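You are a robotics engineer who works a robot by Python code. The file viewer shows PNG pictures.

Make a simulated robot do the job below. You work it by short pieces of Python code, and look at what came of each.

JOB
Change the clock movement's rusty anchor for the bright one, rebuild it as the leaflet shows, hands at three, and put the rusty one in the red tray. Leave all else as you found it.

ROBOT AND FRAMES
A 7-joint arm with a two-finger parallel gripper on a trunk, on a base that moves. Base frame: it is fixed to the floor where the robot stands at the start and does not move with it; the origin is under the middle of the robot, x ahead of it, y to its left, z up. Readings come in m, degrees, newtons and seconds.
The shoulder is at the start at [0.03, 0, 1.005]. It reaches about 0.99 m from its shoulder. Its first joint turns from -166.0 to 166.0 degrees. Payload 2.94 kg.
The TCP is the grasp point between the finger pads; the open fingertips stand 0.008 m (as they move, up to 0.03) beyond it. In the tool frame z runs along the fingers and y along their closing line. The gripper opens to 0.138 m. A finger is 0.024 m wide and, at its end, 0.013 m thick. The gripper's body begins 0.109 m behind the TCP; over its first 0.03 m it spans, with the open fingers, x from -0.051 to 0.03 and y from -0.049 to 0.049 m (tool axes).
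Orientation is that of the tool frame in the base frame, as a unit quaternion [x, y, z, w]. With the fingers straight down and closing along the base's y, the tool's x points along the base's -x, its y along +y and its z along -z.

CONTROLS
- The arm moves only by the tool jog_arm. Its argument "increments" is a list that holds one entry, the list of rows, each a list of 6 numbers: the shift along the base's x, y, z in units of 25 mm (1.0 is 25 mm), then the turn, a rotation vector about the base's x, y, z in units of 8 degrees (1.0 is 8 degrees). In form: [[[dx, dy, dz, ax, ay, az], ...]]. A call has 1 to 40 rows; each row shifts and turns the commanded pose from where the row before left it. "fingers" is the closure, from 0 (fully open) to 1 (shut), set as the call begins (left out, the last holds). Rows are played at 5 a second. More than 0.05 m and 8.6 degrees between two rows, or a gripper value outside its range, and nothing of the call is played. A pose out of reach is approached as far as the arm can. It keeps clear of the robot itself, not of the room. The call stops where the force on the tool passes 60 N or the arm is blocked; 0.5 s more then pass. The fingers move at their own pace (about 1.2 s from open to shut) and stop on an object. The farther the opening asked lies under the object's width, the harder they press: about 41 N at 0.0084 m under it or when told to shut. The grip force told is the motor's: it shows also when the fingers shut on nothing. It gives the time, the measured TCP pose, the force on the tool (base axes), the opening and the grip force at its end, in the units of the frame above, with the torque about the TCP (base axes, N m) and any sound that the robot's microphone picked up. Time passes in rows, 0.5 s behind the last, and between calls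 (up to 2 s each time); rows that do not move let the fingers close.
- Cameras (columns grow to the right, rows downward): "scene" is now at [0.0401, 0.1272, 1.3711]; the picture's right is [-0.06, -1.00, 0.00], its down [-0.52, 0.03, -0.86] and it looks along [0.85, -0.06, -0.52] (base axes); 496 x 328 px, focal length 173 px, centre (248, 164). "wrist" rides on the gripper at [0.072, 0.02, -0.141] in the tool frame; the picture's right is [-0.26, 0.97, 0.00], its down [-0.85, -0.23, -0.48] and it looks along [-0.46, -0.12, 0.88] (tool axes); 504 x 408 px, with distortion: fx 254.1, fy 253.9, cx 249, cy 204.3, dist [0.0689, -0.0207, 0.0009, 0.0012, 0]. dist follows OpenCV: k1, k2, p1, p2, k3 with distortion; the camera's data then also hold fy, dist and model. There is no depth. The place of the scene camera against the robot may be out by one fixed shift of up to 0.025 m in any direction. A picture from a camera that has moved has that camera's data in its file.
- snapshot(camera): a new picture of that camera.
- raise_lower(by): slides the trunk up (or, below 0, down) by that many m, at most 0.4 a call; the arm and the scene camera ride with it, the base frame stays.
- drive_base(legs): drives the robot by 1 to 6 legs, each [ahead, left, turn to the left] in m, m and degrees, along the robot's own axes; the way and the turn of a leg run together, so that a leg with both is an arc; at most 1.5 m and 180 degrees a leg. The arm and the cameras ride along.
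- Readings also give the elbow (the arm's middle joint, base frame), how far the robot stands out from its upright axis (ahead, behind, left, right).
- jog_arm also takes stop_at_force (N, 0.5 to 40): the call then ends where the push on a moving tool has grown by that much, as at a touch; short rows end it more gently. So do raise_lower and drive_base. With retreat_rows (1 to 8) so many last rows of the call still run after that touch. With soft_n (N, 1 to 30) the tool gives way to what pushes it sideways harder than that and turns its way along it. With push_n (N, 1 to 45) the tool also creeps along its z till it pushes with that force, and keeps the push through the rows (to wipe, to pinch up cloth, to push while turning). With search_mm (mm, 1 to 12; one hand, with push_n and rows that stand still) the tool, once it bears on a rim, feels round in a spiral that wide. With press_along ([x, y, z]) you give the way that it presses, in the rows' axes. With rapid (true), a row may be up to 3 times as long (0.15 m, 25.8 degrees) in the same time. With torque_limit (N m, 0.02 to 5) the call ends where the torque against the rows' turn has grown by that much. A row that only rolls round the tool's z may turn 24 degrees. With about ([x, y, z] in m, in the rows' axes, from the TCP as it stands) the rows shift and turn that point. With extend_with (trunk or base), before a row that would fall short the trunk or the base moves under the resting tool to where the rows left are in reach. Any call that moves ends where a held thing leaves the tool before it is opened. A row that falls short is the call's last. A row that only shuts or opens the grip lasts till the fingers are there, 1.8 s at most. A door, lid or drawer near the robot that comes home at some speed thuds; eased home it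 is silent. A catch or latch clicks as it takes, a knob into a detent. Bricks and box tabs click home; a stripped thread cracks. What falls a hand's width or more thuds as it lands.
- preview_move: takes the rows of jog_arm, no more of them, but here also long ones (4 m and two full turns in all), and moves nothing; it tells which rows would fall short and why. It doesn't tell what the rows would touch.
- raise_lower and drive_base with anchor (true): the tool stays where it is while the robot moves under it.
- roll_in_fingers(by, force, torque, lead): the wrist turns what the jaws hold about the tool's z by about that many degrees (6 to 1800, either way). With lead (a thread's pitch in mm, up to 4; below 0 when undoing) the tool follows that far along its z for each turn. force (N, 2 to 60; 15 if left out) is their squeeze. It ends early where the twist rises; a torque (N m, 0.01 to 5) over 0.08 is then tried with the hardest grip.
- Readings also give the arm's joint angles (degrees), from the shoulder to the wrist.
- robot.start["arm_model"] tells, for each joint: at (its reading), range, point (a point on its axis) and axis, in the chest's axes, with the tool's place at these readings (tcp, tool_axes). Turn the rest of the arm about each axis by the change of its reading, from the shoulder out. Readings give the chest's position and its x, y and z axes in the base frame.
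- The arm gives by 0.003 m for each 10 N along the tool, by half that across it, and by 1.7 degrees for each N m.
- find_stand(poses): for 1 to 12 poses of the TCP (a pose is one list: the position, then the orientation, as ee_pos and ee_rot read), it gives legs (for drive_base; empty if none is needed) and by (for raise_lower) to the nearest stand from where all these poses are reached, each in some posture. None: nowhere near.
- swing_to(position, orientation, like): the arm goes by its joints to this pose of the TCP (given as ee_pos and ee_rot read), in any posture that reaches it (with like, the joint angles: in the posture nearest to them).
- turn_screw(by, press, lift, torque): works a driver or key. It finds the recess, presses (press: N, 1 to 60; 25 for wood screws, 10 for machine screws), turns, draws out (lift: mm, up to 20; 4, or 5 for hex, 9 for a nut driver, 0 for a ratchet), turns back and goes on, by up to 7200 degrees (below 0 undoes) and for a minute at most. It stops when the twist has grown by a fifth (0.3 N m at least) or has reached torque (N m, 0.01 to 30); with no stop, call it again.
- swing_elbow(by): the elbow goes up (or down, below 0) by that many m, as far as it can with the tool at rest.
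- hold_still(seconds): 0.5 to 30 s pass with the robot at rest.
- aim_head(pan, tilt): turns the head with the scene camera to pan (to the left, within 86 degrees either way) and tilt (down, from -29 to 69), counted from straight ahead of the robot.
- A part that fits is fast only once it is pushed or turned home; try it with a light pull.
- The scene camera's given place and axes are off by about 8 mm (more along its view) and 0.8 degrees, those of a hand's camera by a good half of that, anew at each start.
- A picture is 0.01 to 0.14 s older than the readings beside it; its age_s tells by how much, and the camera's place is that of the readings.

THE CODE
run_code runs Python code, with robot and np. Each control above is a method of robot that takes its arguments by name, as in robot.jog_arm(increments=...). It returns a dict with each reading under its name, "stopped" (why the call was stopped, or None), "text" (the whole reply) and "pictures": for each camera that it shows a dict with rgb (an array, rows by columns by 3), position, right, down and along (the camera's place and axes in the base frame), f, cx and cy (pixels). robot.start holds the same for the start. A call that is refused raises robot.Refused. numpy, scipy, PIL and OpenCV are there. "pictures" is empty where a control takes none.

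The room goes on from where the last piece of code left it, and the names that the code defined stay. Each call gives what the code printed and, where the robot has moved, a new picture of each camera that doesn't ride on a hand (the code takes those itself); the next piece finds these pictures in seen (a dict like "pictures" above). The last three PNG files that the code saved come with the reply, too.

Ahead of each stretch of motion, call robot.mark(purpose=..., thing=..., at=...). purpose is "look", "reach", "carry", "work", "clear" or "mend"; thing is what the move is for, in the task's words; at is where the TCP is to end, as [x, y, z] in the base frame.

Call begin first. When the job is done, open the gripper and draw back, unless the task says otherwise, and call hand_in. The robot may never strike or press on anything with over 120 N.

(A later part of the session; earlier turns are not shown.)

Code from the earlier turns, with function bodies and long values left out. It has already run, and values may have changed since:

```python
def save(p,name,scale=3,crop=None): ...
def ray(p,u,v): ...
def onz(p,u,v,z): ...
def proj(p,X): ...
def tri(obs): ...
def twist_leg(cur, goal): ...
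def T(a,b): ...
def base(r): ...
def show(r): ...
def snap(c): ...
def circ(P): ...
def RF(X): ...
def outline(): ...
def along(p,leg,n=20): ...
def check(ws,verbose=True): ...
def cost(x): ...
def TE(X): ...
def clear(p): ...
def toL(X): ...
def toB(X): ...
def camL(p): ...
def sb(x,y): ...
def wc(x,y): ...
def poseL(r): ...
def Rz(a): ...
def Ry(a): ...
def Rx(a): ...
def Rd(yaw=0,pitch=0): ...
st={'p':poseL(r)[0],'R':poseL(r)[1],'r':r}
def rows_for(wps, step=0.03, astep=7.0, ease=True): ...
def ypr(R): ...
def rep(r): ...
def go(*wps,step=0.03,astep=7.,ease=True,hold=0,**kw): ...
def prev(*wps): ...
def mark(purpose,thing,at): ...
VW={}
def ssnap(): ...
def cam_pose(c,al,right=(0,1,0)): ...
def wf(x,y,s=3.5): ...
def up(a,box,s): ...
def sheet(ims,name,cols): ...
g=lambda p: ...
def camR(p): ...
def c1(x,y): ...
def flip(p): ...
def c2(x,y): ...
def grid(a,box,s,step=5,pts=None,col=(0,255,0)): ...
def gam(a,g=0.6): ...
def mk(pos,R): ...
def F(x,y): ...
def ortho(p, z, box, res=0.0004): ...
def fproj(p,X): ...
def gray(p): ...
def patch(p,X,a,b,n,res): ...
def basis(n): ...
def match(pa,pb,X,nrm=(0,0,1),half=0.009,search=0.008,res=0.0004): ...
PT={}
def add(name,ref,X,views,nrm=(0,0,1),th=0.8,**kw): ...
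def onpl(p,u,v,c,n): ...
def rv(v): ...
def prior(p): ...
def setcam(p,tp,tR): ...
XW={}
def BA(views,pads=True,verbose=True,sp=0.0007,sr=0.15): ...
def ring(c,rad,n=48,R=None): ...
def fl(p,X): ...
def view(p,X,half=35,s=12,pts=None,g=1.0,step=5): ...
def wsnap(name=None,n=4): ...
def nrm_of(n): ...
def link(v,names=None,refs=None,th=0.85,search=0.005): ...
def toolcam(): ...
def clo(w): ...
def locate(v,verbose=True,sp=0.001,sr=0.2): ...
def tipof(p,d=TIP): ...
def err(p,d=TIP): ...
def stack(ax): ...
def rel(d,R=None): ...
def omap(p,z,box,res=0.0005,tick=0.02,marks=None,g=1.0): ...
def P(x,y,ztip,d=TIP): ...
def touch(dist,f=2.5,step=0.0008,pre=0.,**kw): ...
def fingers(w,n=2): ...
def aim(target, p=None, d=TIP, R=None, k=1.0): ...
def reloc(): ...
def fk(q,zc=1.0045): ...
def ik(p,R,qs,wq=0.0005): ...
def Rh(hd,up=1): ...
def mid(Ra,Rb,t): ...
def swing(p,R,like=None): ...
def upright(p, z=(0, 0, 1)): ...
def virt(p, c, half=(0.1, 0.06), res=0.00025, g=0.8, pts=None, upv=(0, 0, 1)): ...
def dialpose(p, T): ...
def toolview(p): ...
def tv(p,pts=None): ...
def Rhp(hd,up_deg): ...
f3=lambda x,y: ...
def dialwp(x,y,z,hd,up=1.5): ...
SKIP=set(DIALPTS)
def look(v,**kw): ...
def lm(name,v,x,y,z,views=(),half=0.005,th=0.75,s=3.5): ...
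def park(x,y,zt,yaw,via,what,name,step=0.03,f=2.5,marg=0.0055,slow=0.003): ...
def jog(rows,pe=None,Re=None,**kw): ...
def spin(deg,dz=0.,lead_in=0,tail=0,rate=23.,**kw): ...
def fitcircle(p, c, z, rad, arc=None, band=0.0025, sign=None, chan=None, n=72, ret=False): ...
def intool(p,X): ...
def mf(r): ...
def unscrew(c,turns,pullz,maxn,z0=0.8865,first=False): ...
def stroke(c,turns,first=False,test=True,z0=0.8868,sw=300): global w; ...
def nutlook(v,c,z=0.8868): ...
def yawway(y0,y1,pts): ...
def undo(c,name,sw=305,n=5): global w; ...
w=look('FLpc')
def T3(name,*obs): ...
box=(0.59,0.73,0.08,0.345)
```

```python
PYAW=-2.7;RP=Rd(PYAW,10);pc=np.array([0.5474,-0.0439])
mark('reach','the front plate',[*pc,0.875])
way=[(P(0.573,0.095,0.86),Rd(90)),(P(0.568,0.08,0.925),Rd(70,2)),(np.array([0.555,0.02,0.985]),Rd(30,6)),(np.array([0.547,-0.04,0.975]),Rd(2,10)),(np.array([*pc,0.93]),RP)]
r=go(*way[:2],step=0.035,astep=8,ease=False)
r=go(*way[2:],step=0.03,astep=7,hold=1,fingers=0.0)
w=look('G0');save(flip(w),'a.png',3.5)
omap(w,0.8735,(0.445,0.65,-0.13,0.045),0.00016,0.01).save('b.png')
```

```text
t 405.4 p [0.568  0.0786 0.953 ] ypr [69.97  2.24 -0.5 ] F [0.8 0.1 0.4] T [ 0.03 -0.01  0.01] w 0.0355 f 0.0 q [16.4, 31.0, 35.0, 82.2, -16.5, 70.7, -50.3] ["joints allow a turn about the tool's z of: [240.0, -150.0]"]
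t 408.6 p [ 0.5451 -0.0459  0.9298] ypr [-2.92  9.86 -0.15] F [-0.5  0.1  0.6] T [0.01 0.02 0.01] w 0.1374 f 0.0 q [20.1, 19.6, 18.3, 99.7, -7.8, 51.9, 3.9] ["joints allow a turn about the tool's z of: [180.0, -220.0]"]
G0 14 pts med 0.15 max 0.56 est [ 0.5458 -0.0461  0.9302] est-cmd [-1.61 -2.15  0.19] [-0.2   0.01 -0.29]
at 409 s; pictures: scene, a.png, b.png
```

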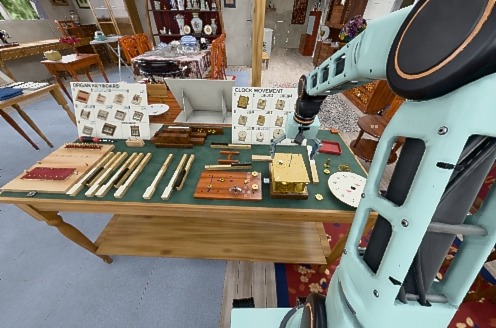

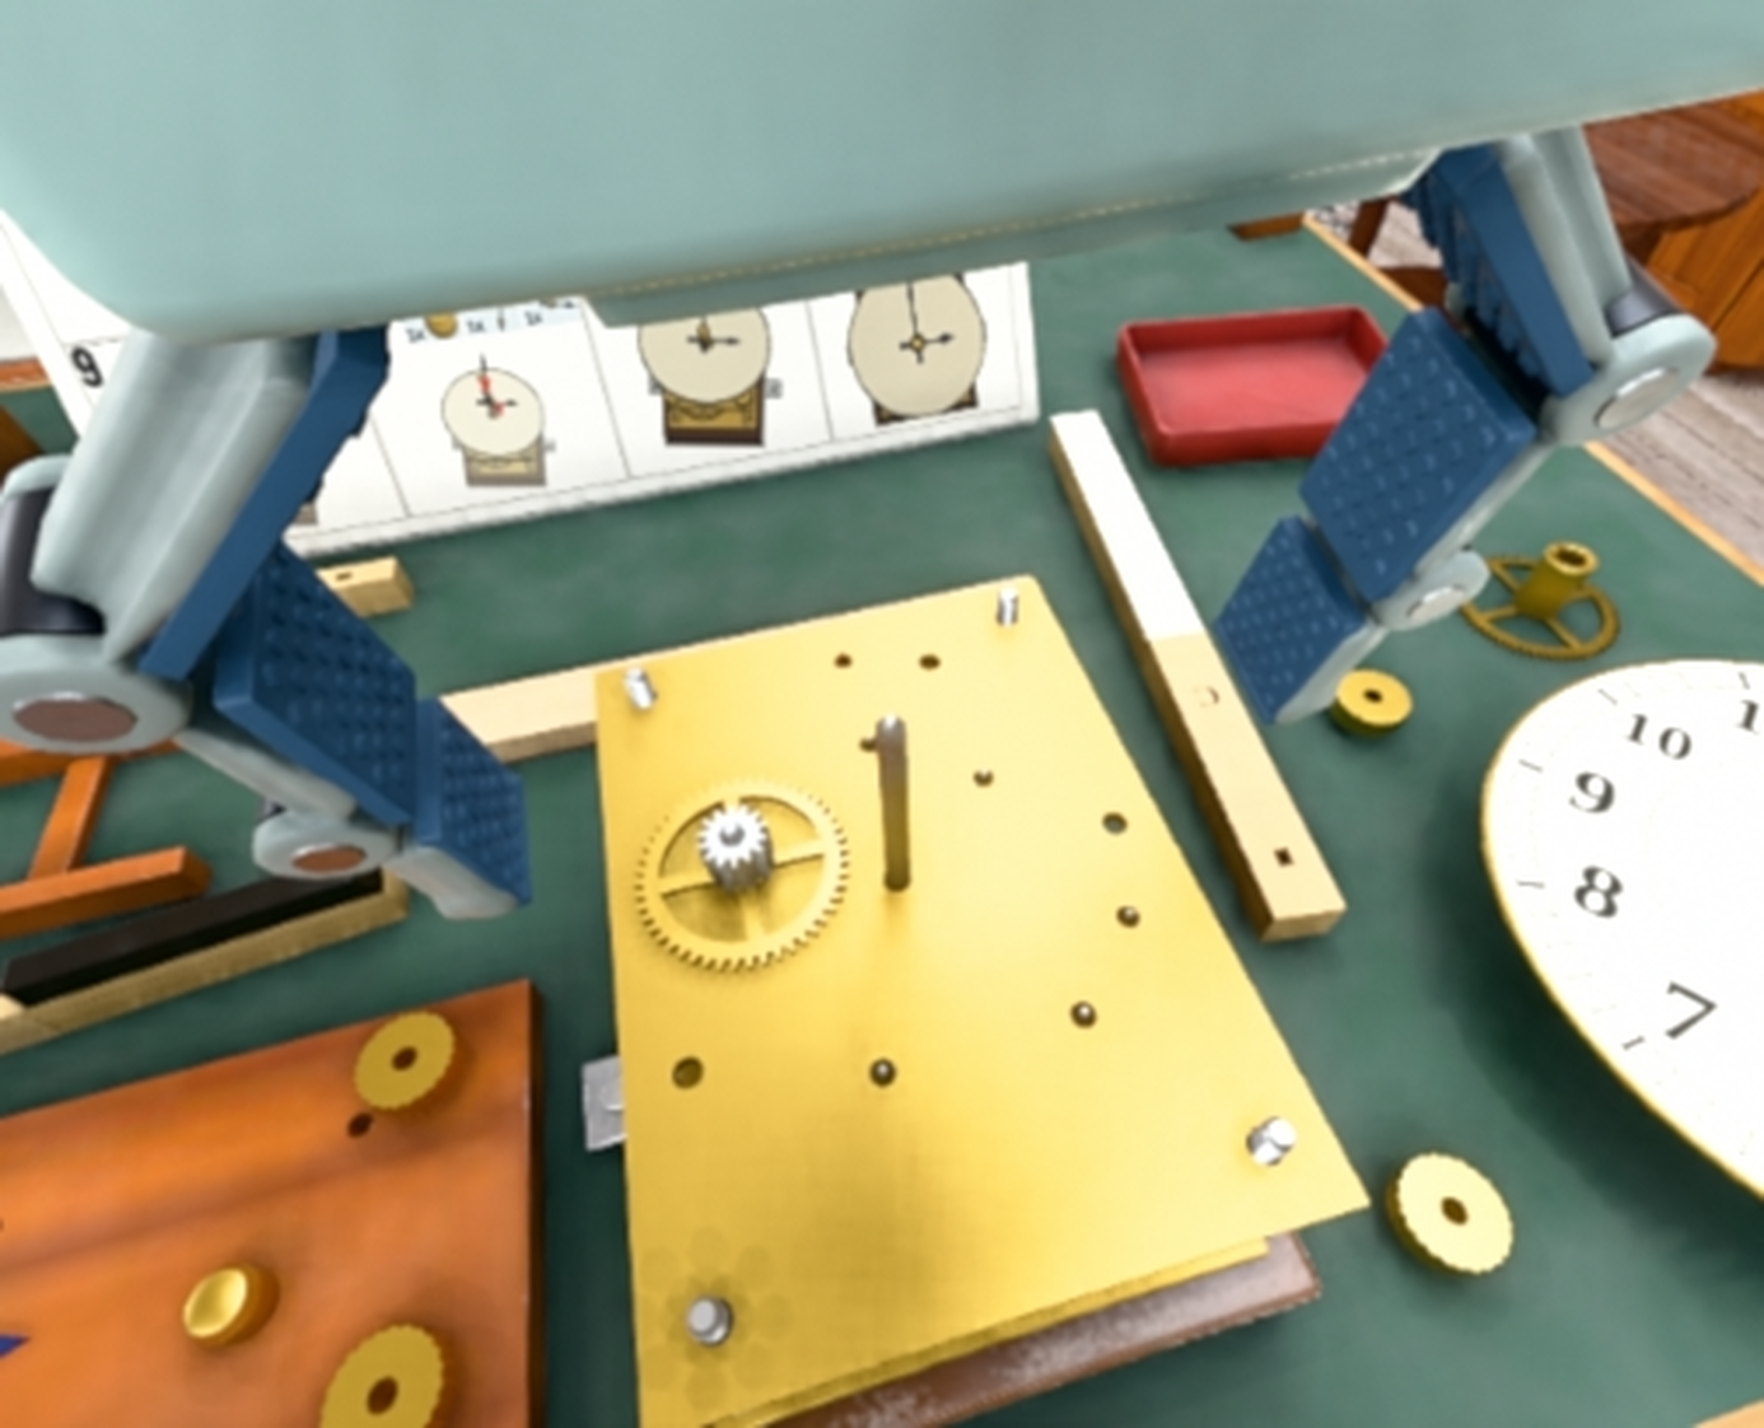

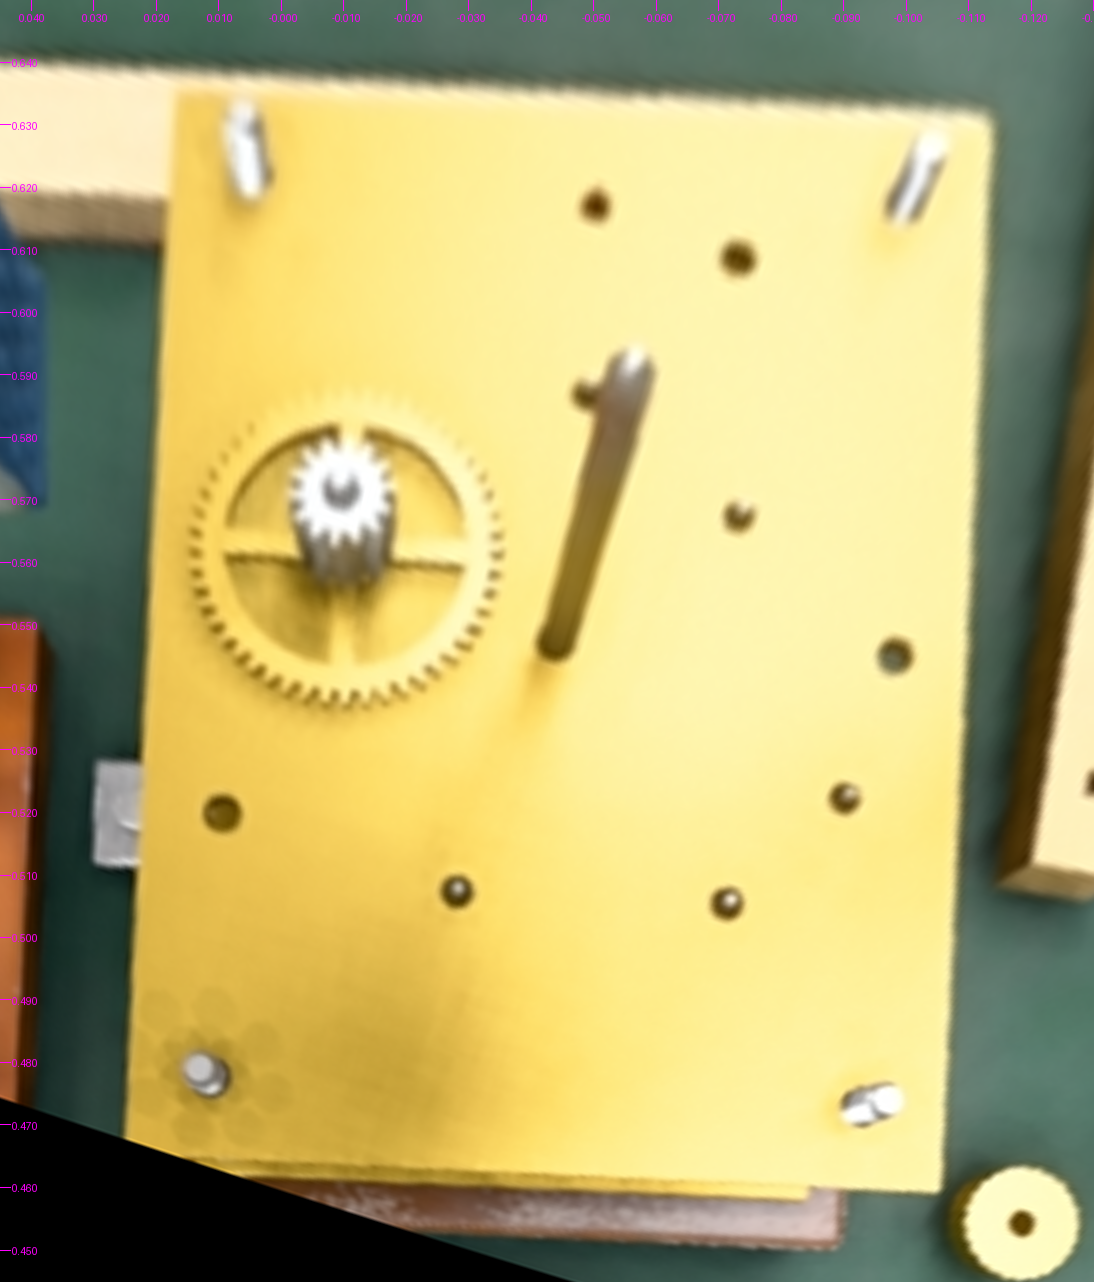

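```python
import inspect
print(SKIP); print({k:np.round(v,4).tolist() for k,v in XW.items()})
print(list(VW))
save(flip(VW['G0']),'a.png') if False else None
```

```text
{'n6', 'n9', 'n11', 'n5', 'rose', 'n4', 'n8', 'n7', 'n3', 'n10'}
{'n3': [0.544, -0.1118, 0.9046], 'n4': [0.5103, -0.1009, 0.9047], 'n5': [0.4865, -0.0748, 0.9046], 'n8': [0.516, 0.017, 0.9045], 'n9': [0.5505, 0.0246, 0.9045], 'n10': [0.5841, 0.0137, 0.9046], 'n11': [0.6078, -0.0123, 0.9047], 'rose': [0.5161, -0.0387, 0.9047], 'h5': [0.5732, 0.2954, 0.7935], 'h6': [0.5689, 0.2006, 0.7936], 'h7': [0.5649, 0.1106, 0.7937], 'rail': [0.7058, 0.0878, 0.7941], 'l1': [0.9801, 0.1823, 1.0319], 'l2': [0.9796, 0.1445, 1.0326], 'l3': [0.978, 0.1066, 1.0332], 'l4': [0.9768, 0.0723, 1.0326], 'l5': [0.9746, 0.0319, 1.0328], 'l6': [0.9731, -0.0046, 1.0329], 'l7': [0.954, 0.1507, 0.9877], 'l8': [0.939, 0.1466, 0.9641], 'l9': [0.9468, 0.0421, 0.9836], 'l10': [0.9387, 0.0555, 0.9685], 'l11': [0.9627, 0.0346, 1.0119], 'l12': [0.9614, 0.0081, 1.012], 'l13': [0.965, 0.091, 1.0113], 'l14': [0.9082, 0.1506, 0.9077], 'l15': [0.8985, 0.1584, 0.8904], 'l16': [0.9218, 0.1108, 0.935], 'l17': [0.9032, 0.0575, 0.9086], 'l18': [0.9178, 0.0098, 0.9359], 'l19': [0.9048, -0.0417, 0.9174], 'l20': [0.9025, -0.0662, 0.9152], 'l21': [0.8883, -0.0584, 0.8905], 'l22': [0.8916, -0.0346, 0.8941], 'l23': [0.9134, -0.0911, 0.9361], 'l24': [0.8633, 0.1527, 0.8298], 'l25': [0.8786, 0.1122, 0.8594], 'l26': [0.8782, 0.0935, 0.86], 'l27': [0.8766, 0.0601, 0.8604], 'l28': [0.8598, 0.0512, 0.8322], 'l29': [0.8603, -0.049, 0.8408], 'l30': [0.8462, -0.0751, 0.8177], 'l31': [0.8696, -0.1171, 0.8624], 'l32': [0.8684, -0.1427, 0.8622], 'l35': [0.926, 0.1942, 0.9353], 'l36': [0.9701, 0.1932, 1.0117], 'l37': [0.9611, -0.0083, 1.0126], 'l38': [0.9563, -0.0656, 1.012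], 'l39': [0.9552, -0.0929, 1.0115], 'l40': [0.9344, -0.0583, 0.9718], 'l41': [0.9472, -0.0555, 0.9902], 'l42': [0.9537, -0.1655, 1.0117], 'l43': [0.9453, -0.1581, 0.9953], 'l44': [0.8951, -0.1511, 0.9081], 'l45': [0.9091, -0.192, 0.9347], 'l46': [0.868, -0.1701, 0.8629], 'l47': [0.8688, -0.1414, 0.863], 'l48': [0.8468, -0.1633, 0.8242], 'l49': [0.9127, -0.1078, 0.9366], 'n6': [0.4787, -0.0409, 0.9045], 'n7': [0.4893, -0.0074, 0.9044], 'h4': [0.4744, 0.103, 0.7937], 'h2': [0.4809, 0.2467, 0.7936], 'key': [0.6294, 0.3051, 0.7975], 'h1': [0.4839, 0.3126, 0.7934], 'old_n3': [0.544, -0.1118, 0.9046], 'old_n4': [0.5103, -0.1009, 0.9047], 'old_n5': [0.4865, -0.0748, 0.9046], 'old_n8': [0.516, 0.017, 0.9045], 'old_n9': [0.5505, 0.0246, 0.9045], 'old_n10': [0.5841, 0.0137, 0.9046], 'old_n11': [0.6078, -0.0123, 0.9047], 'old_rose': [0.5161, -0.0387, 0.9047], 'old_n6': [0.4787, -0.0409, 0.9045], 'old_n7': [0.4893, -0.0074, 0.9044], 'keyC': [0.6206, -0.185, 0.7997], 'keysq': [0.554, -0.1741, 0.7994], 'bkey': [0.7993, 0.1263, 0.7986], 'rail2': [0.6931, -0.1366, 0.7953], 'clip': [0.5523, 0.0433, 0.784], 'fL': [0.5201, 0.0096, 0.8736], 'fR': [0.5448, -0.098, 0.8739], 'fF': [0.6083, -0.0728, 0.8738], 'pB': [0.5076, -0.0278, 0.8734], 'pC': [0.5059, -0.0717, 0.8734], 'pF': [0.5229, -0.0902, 0.8729], 'pE': [0.5863, -0.0484, 0.8742], 'pA': [0.6169, -0.05, 0.8743]}
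['L1', 'L2', 'C1', 'W5', 'C2', 'C3', 'C4', 'C5', 'C6', 'B1', 'B2', 'B3', 'C7', 'C8', 'C9', 'C10', 'B4', 'B5', 'B6', 'C11', 'C12', 'C13', 'C14', 'HRpa', 'HRpb', 'HRpc', 'D0', 'D1', 'D2', 'D3', 'D4', 'D5', 'D6', 'D7', 'D8', 'D9', 'D10', 'D11', 'E0', 'E1', 'E2', 'E3', 'HWpa', 'HWpb', 'HWpc', 'F0', 'F1', 'F2', 'F3', 'CPpa', 'CPpb', 'CPpc', 'N0', 'N1', 'N2', 'N3', 'N4', 'N5', 'N6', 'tmp', 'N7', 'N8', 'FRpa', 'FRpb', 'FRpc', 'NRa', 'NRb', 'NRc', 'NRpa', 'NRpb', 'NRpc', 'NLa', 'NLb', 'NLc', 'NLpa', 'NLpb', 'NLpc', 'FLa', 'FLb', 'FLc', 'FLpa', 'FLpb', 'FLpc', 'G0']
at 409 s; pictures: none, as the robot has not moved
```

```python
save(flip(VW['G0']),'a.png',3)
omap(VW['G0'],0.8735,(0.44,0.66,-0.15,0.06),0.0002,0.01).save('b.png')
```

```text
at 409 s; pictures: a.png, b.png
```

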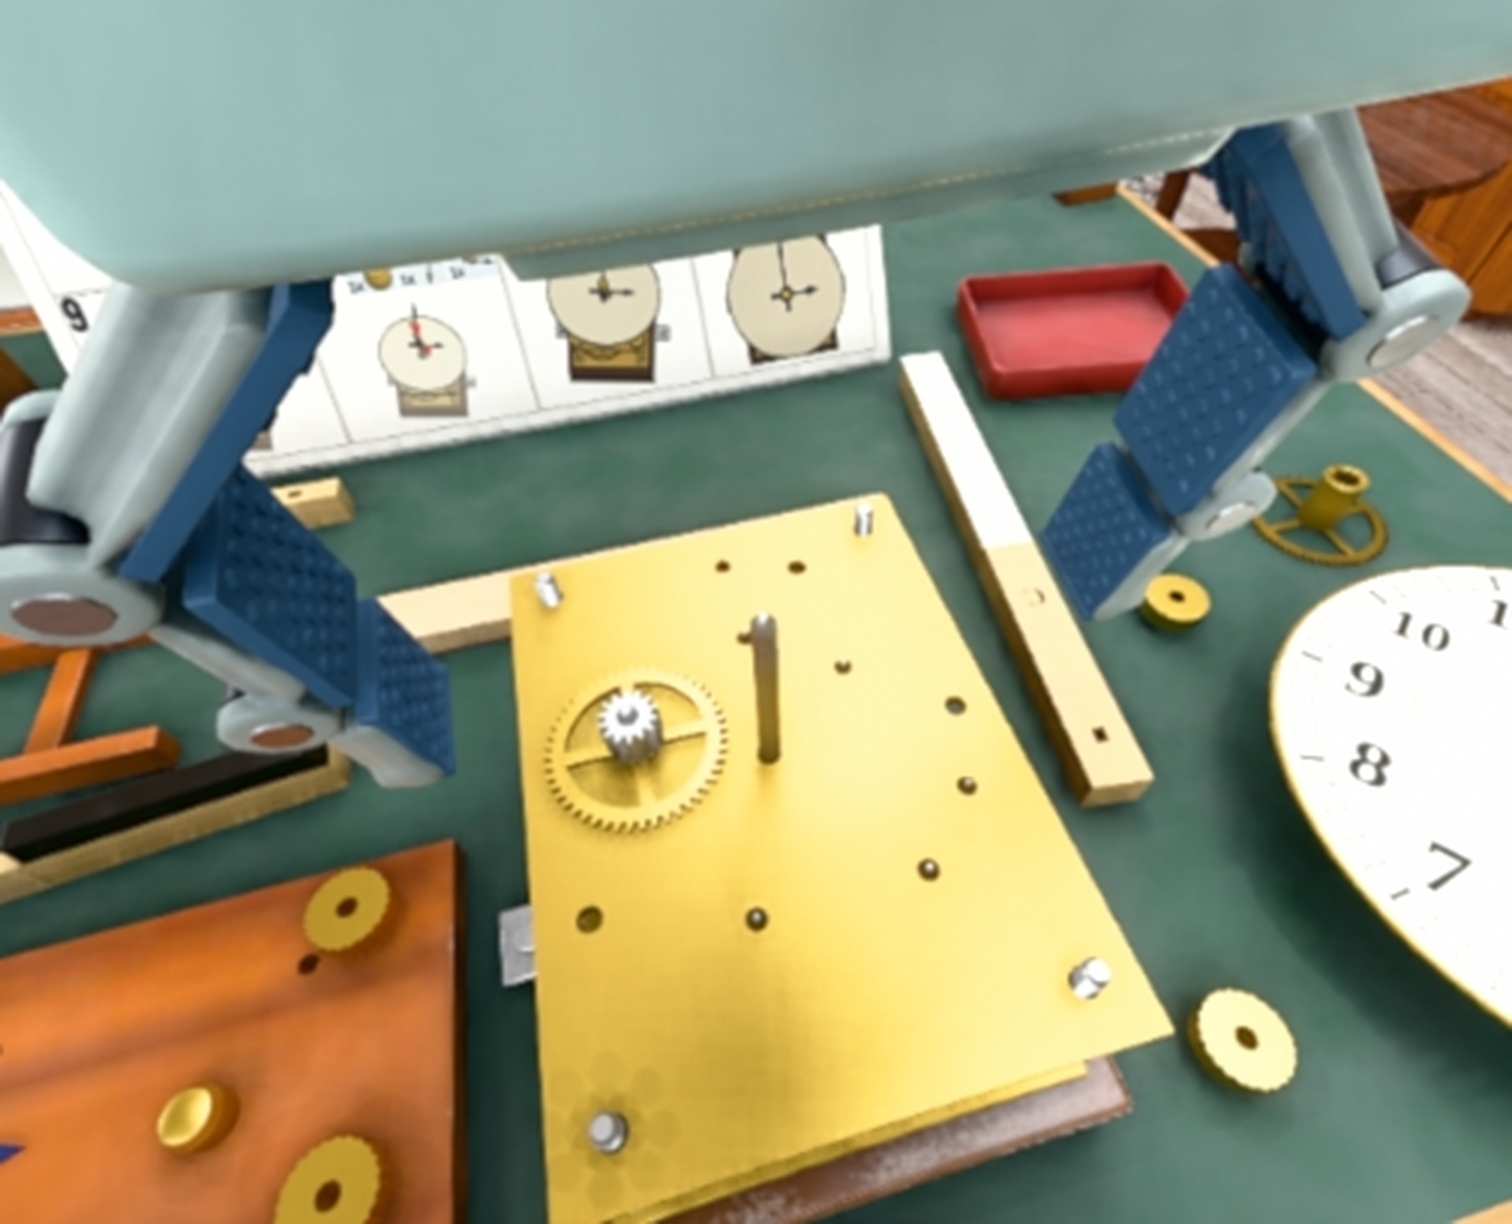

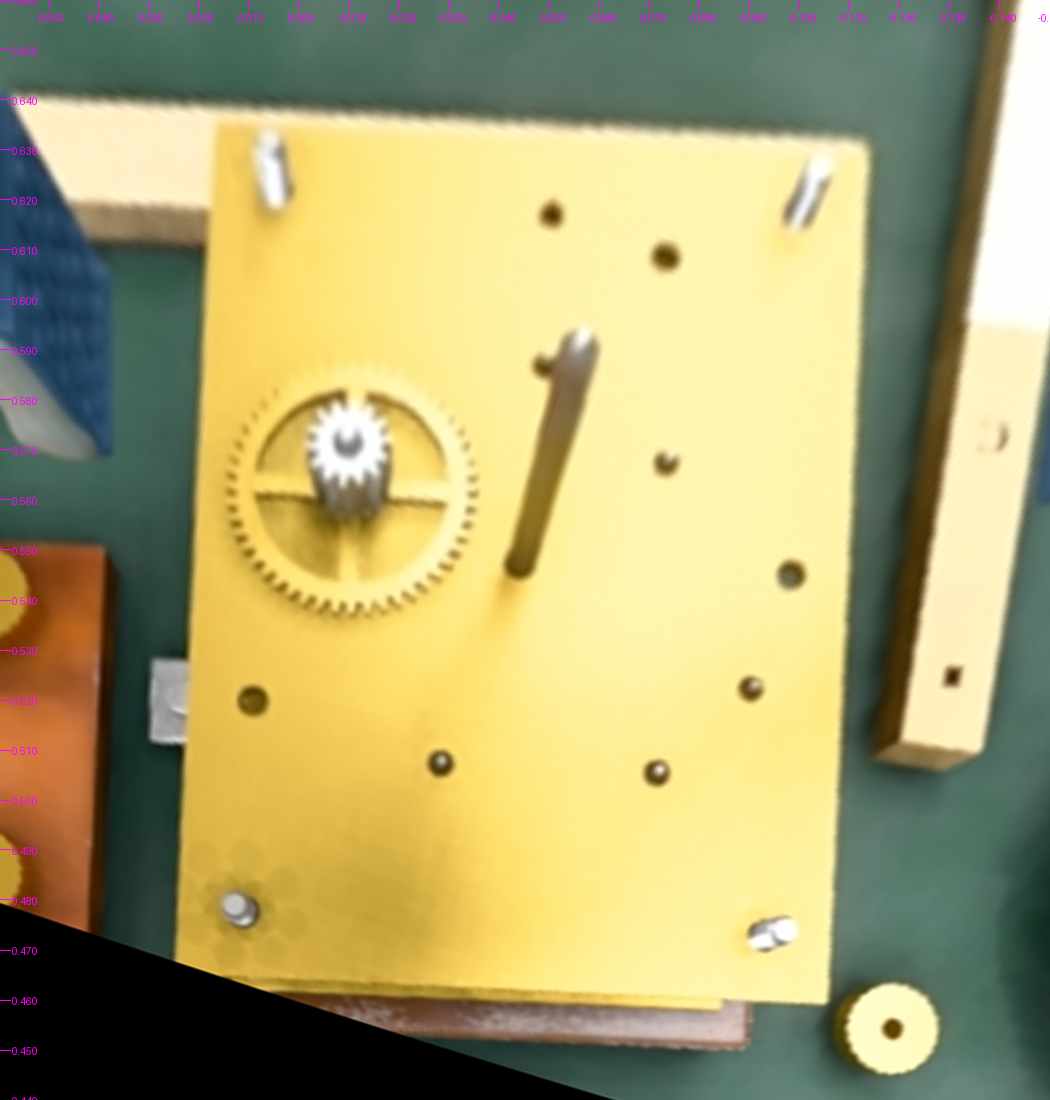

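```python
RP=Rd(-2.7,10)
pc=np.array([0.5474,-0.0441])
mark('reach','front plate',[*pc,0.875])
w=VW['G0']
tgt=np.array([*pc,0.889])-(w['ep']-w['cp'])
r=go((tgt,Rd(-2.45,10)),step=0.015,hold=1)
w=look('G1');save(flip(w),'a.png',3)
for y in (0.0212,-0.1094): print(intool(w,[0.5474,y,0.8735])*1000)
```

```text
t 410.1 p [ 0.5487 -0.0432  0.8887] ypr [-2.21  9.82 -0.32] F [-0.5  0.2  0. ] T [-0.    0.01 -0.01] w 0.1374 f 0.0 q [20.5, 23.0, 19.4, 102.5, -10.5, 46.2, 5.8] ["joints allow a turn about the tool's z of: [220.0, -220.0]"]
G1 9 pts med 0.17 max 0.66 est [ 0.5481 -0.0432  0.8888] est-cmd [-0.93 -1.29 -0.03] [-0.2   0.14  0.08]
[ 5.8731 64.4115 14.2547]
[  0.6342 -66.076   15.6417]
at 410 s; pictures: scene, a.png
```

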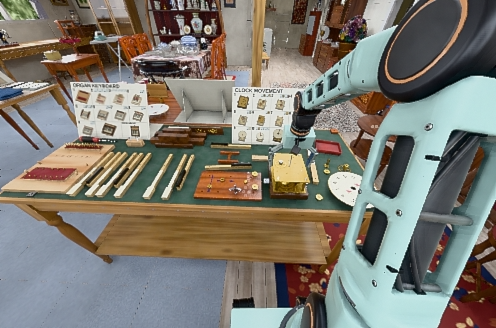

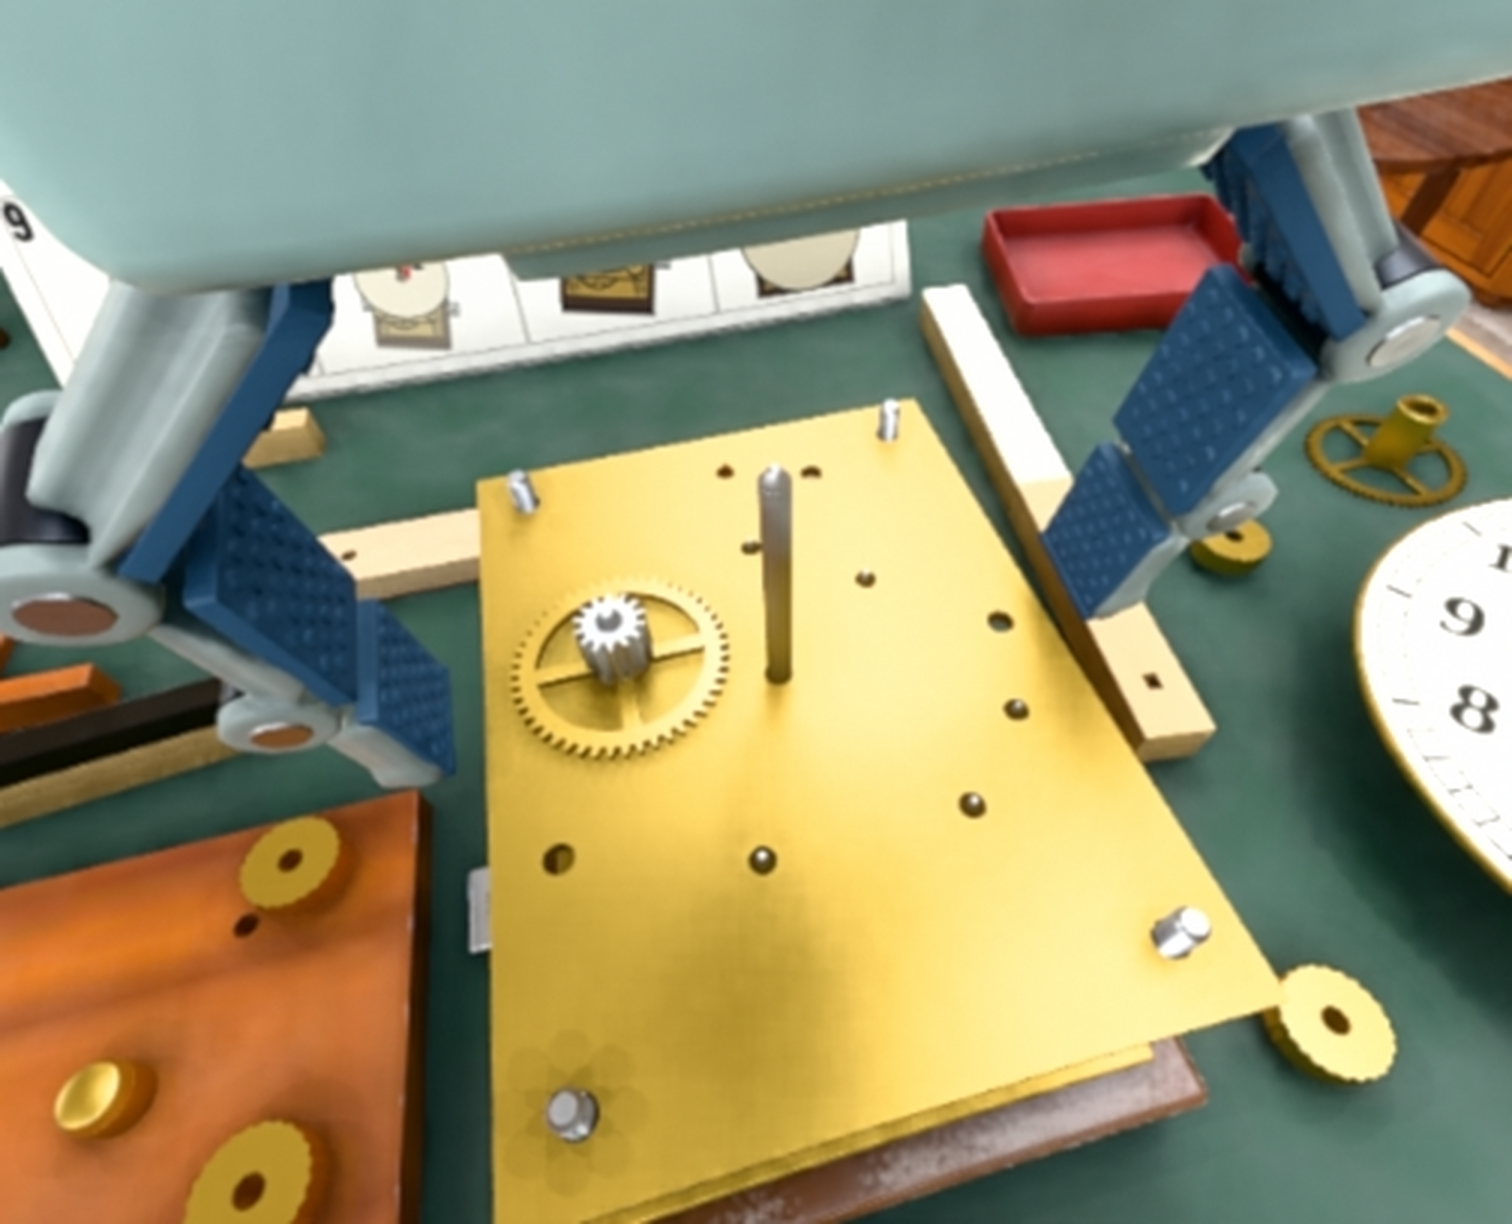

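```python
tgt=np.array([*pc,0.8742])-(w['ep']-w['cp'])+[0,0.0003,0]
r=go((tgt,st['R']),step=0.005,hold=1,stop_at_force=4)
w=look('G2')
for y in (0.0212,-0.1094): print(intool(w,[0.5474,y,0.8735])*1000)
assert not r['stopped']
r=fingers(0.118,4)
w=look('G3');save(flip(w),'a.png',3)
r=st['r'];print(mf(r))
```

```text
t 411.4 p [ 0.5469 -0.0433  0.875 ] ypr [-2.21  9.82 -0.32] F [-0.9 -0.3  0.1] T [-0.01 -0.03  0.02] w 0.1374 f 0.1 q [20.2, 24.0, 18.9, 103.6, -11.0, 44.1, 6.1] ["joints allow a turn about the tool's z of: [220.0, -220.0]"]
G2 10 pts med 0.21 max 0.63 est [ 0.5471 -0.0439  0.8744] est-cmd [-1.25 -1.39  0.13] [-0.23  0.18  0.08]
[ 2.4477 65.0629  0.1766]
[ -2.7856 -65.4241   1.6296]
t 412.8 p [ 0.5466 -0.0434  0.8752] ypr [-2.32  9.83 -0.31] F [-0.4  0.   1. ] T [0.37 0.34 0.11] w 0.1298 f 40.8 q [20.3, 24.0, 19.0, 103.7, -10.9, 44.1, 6.1] ['mean force: [0.22, 0.02, 0.61]', "joints allow a turn about the tool's z of: [220.0, -220.0]"]
G3 9 pts med 0.21 max 0.64 est [ 0.547  -0.0438  0.8746] est-cmd [-1.33 -1.28  0.34] [-0.25  0.15  0.1 ]
[-0.2024  0.0885  0.61  ]
at 413 s; pictures: scene, a.png
```

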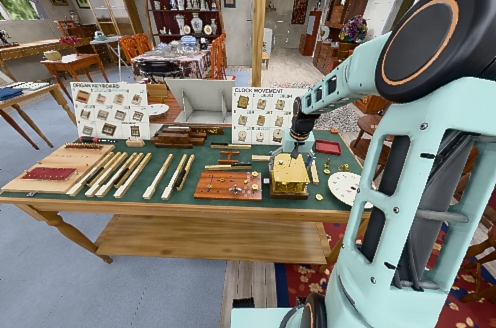

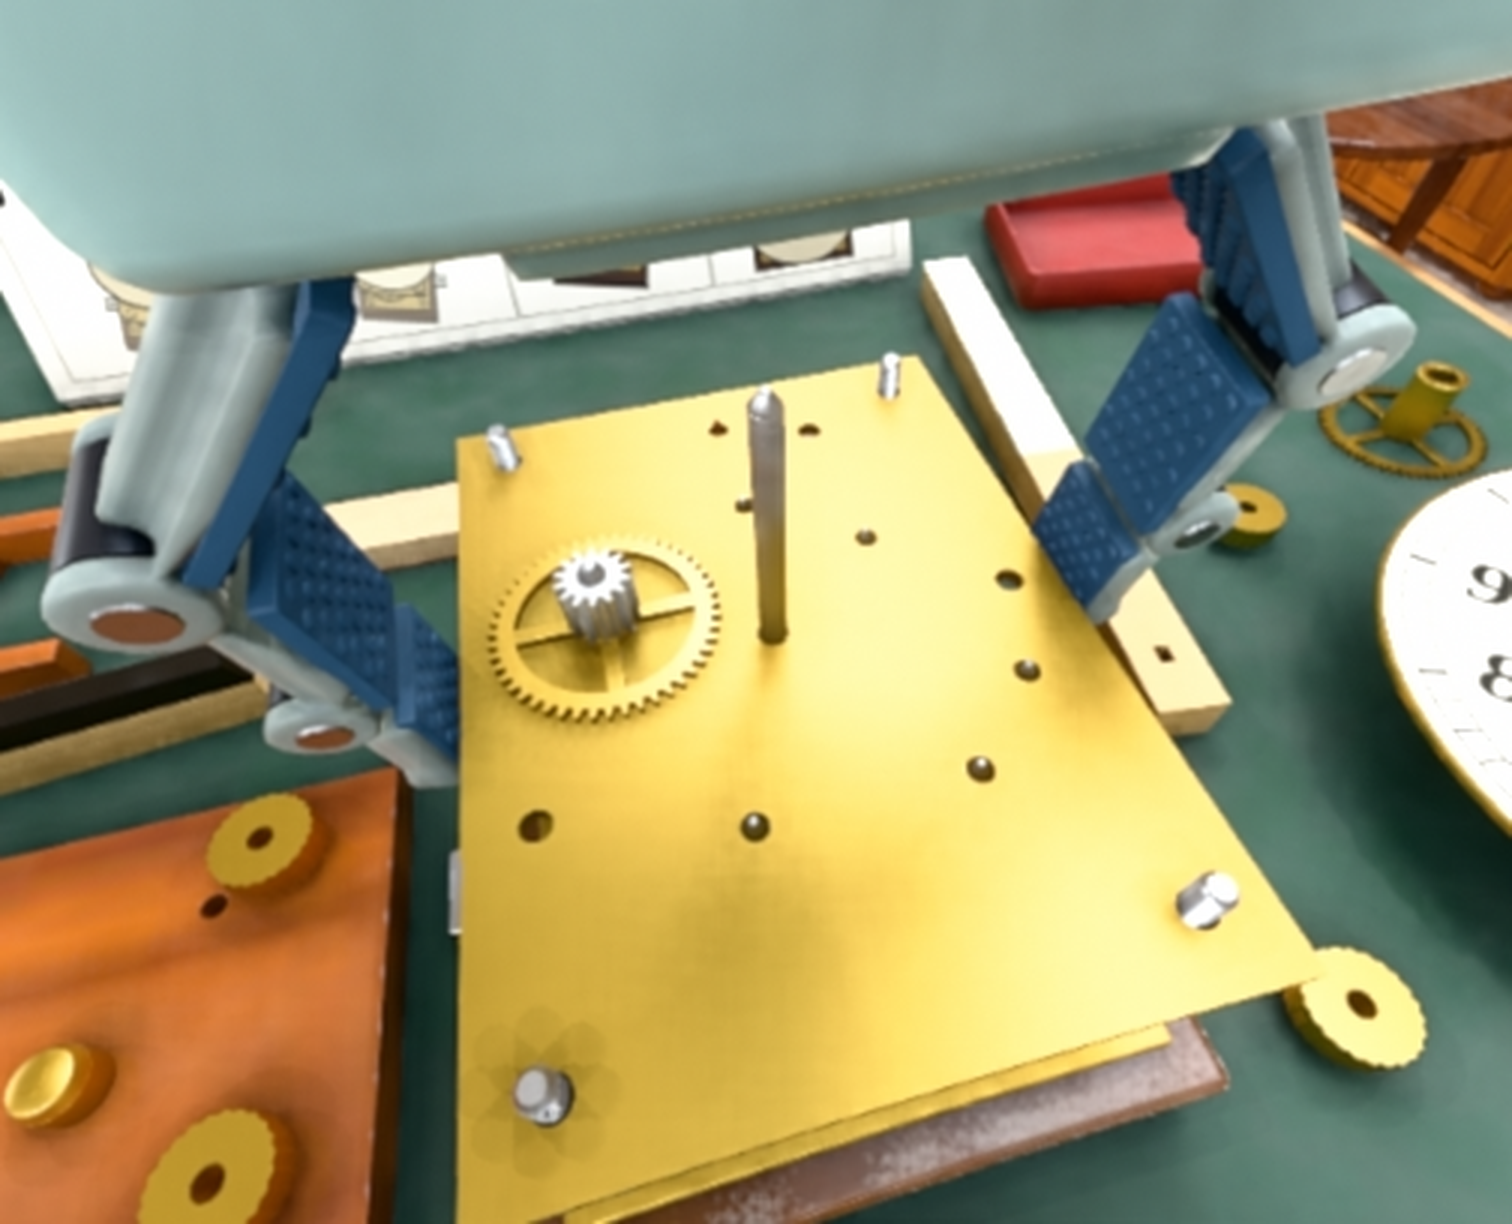

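```python
PLN=['fL','fR','fF','pB','pC','pF','pE','pA']
SKIP|=set(PLN)
PLATE_GRIP=(st['p'].copy(),st['R'].copy())
mark('carry','front plate',[0.695,0.277,0.803])
r=go(rel([0,0,0.007]),step=0.001,ease=False,hold=2,stop_at_force=16)
print(mf(r))
w=look('G4');save(flip(w),'a.png',3)
```

```text
t 414.8 p [ 0.5486 -0.0453  0.8785] ypr [-2.21  9.82 -0.32] F [-2.4  0.3 -8.2] T [-0.02 -0.01  0.02] w 0.1298 f 40.9 q [20.3, 23.7, 19.0, 103.2, -10.7, 44.8, 5.9] ['mean force: [1.69, 1.27, -8.07]', "joints allow a turn about the tool's z of: [220.0, -220.0]"]
[-2.0928 -0.2987 -8.07  ]
G4 2 pts med 0.02 max 0.03 est [ 0.5476 -0.0444  0.8794] est-cmd [-0.78 -1.9  -1.84] [-0.25  0.12  0.16]
at 415 s; pictures: scene, a.png
```

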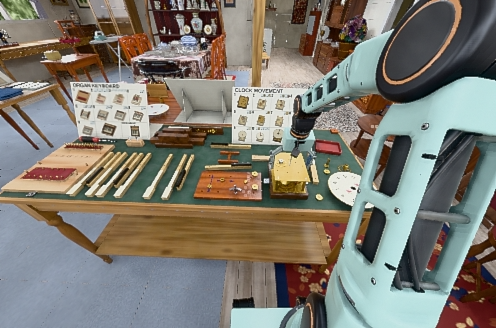

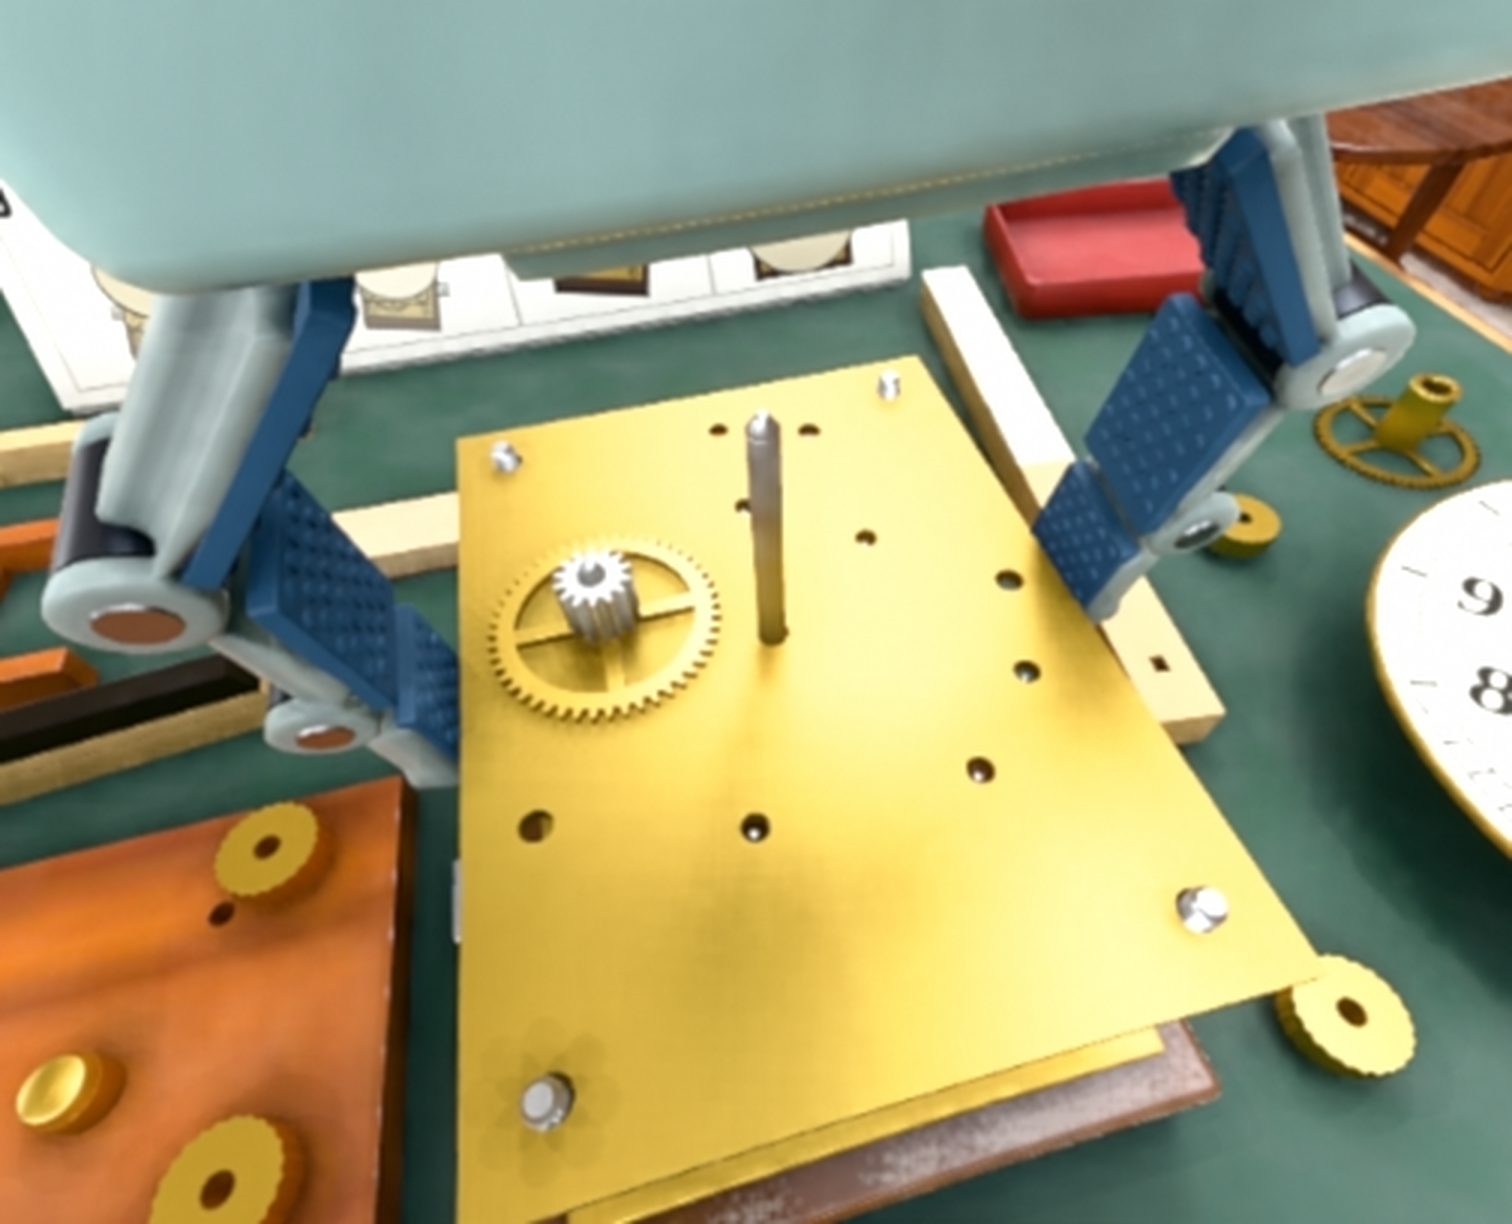

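```python
vs=['G0','G1','G2','FLpc','FLa','NLpc','NRpc','FRpc','FLb','NLa']
lm('nFL','G3',258,835,0.805,vs,half=0.012,th=0.8,s=3)
lm('nNL','G3',207,1182,0.805,vs,half=0.008,th=0.8,s=3)
lm('nNR','G3',1360,1003,0.790,vs,half=0.008,th=0.8,s=3)
lm('nFR','G0',1177,597,0.790,['G1','G2','G3','FRpc','NRa','NRpc'],half=0.008,th=0.8,s=3)
lm('hwT','G3',1442,375,0.812,vs,half=0.008,th=0.8,s=3)
lm('d9','G0',1362,682,0.81,['G1','G2','G3','NRa','NRpc','NRpa','FRpc','FRpa'],half=0.009,th=0.8,s=3)
lm('d8','G0',1368,765,0.81,['G1','G2','G3','NRa','NRpc','NRpa','FRpc','FRpa'],half=0.009,th=0.8,s=3)
for v in ['G3','G4']:
    print([n for n in PT if v in PT[n]])
```

```text
nFL ['G3', 'G0', 'G1', 'G2', 'FLpc'] [0.5747 0.0948 0.8061] 0.0001
nNL single [0.4978 0.0967 0.805 ]
nNR ['G3', 'G0', 'G1', 'G2', 'NRpc', 'NLa'] [ 0.4555 -0.1601  0.7943] 0.0007
nFR ['G0', 'G3', 'FRpc', 'NRa'] [ 0.6036 -0.2449  0.7943] 0.0002
hwT ['G3', 'G0', 'G1', 'G2', 'FRpc'] [ 0.6313 -0.3436  0.8082] 0.0004
d9 ['G0', 'NRa'] [ 0.5364 -0.259   0.8189] 0.0002
d8 ['G0', 'NRa'] [ 0.5098 -0.2369  0.8189] 0.0002
['h7', 'keysq', 'fL', 'fR', 'fF', 'pB', 'pC', 'pF', 'pA', 'nFL', 'nNL', 'nNR', 'nFR', 'hwT']
['h7', 'keysq']
at 415 s; pictures: none, as the robot has not moved
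```

```python
XW['nNL']=onz(VW['G3'],*PT['nNL']['G3'],0.8061)
for v in ['G0','G1','G2','G3','G4']:
    link(v,names=[n for n in PT if n not in SKIP],th=0.8);locate(v)
r=go(rel([-0.0006,0,0.002]),rel([-0.0007,0,0.016]),step=0.002,ease=False,hold=2,stop_at_force=5)
print(mf(r))
w=look('G5',th=0.8);save(flip(w),'a.png',3)
```

```text
G0 21 pts med 0.20 max 0.61 est [ 0.5458 -0.0461  0.9301] est-cmd [-1.55 -2.21  0.07] [-0.17  0.01 -0.28]
G1 13 pts med 0.19 max 0.53 est [ 0.5481 -0.0432  0.8888] est-cmd [-0.93 -1.28 -0.02] [-0.24  0.13  0.09]
G2 13 pts med 0.20 max 0.51 est [ 0.5471 -0.0439  0.8743] est-cmd [-1.21 -1.41  0.09] [-0.25  0.14  0.11]
G3 14 pts med 0.17 max 0.58 est [ 0.547  -0.0438  0.8746] est-cmd [-1.32 -1.29  0.36] [-0.26  0.18  0.09]
G4 6 pts med 0.13 max 1.35 est [ 0.5476 -0.0446  0.8793] est-cmd [-0.78 -2.07 -1.97] [-0.18  0.1   0.18]
t 417.2 p [ 0.547  -0.0435  0.8972] ypr [-2.21  9.82 -0.32] F [ 0.3  0.5 -7.5] T [-0.   -0.01  0.02] w 0.1298 f 40.8 q [20.6, 22.2, 19.4, 102.1, -9.9, 47.4, 5.3] ['mean force: [0.18, 0.21, -7.59]', "joints allow a turn about the tool's z of: [220.0, -220.0]"]
[-0.2589 -0.0973 -7.59  ]
G5 7 pts med 0.18 max 0.49 est [ 0.5475 -0.0438  0.8973] est-cmd [-0.15 -1.27  0.08] [-0.24  0.23  0.14]
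at 417 s; pictures: scene, a.png
```

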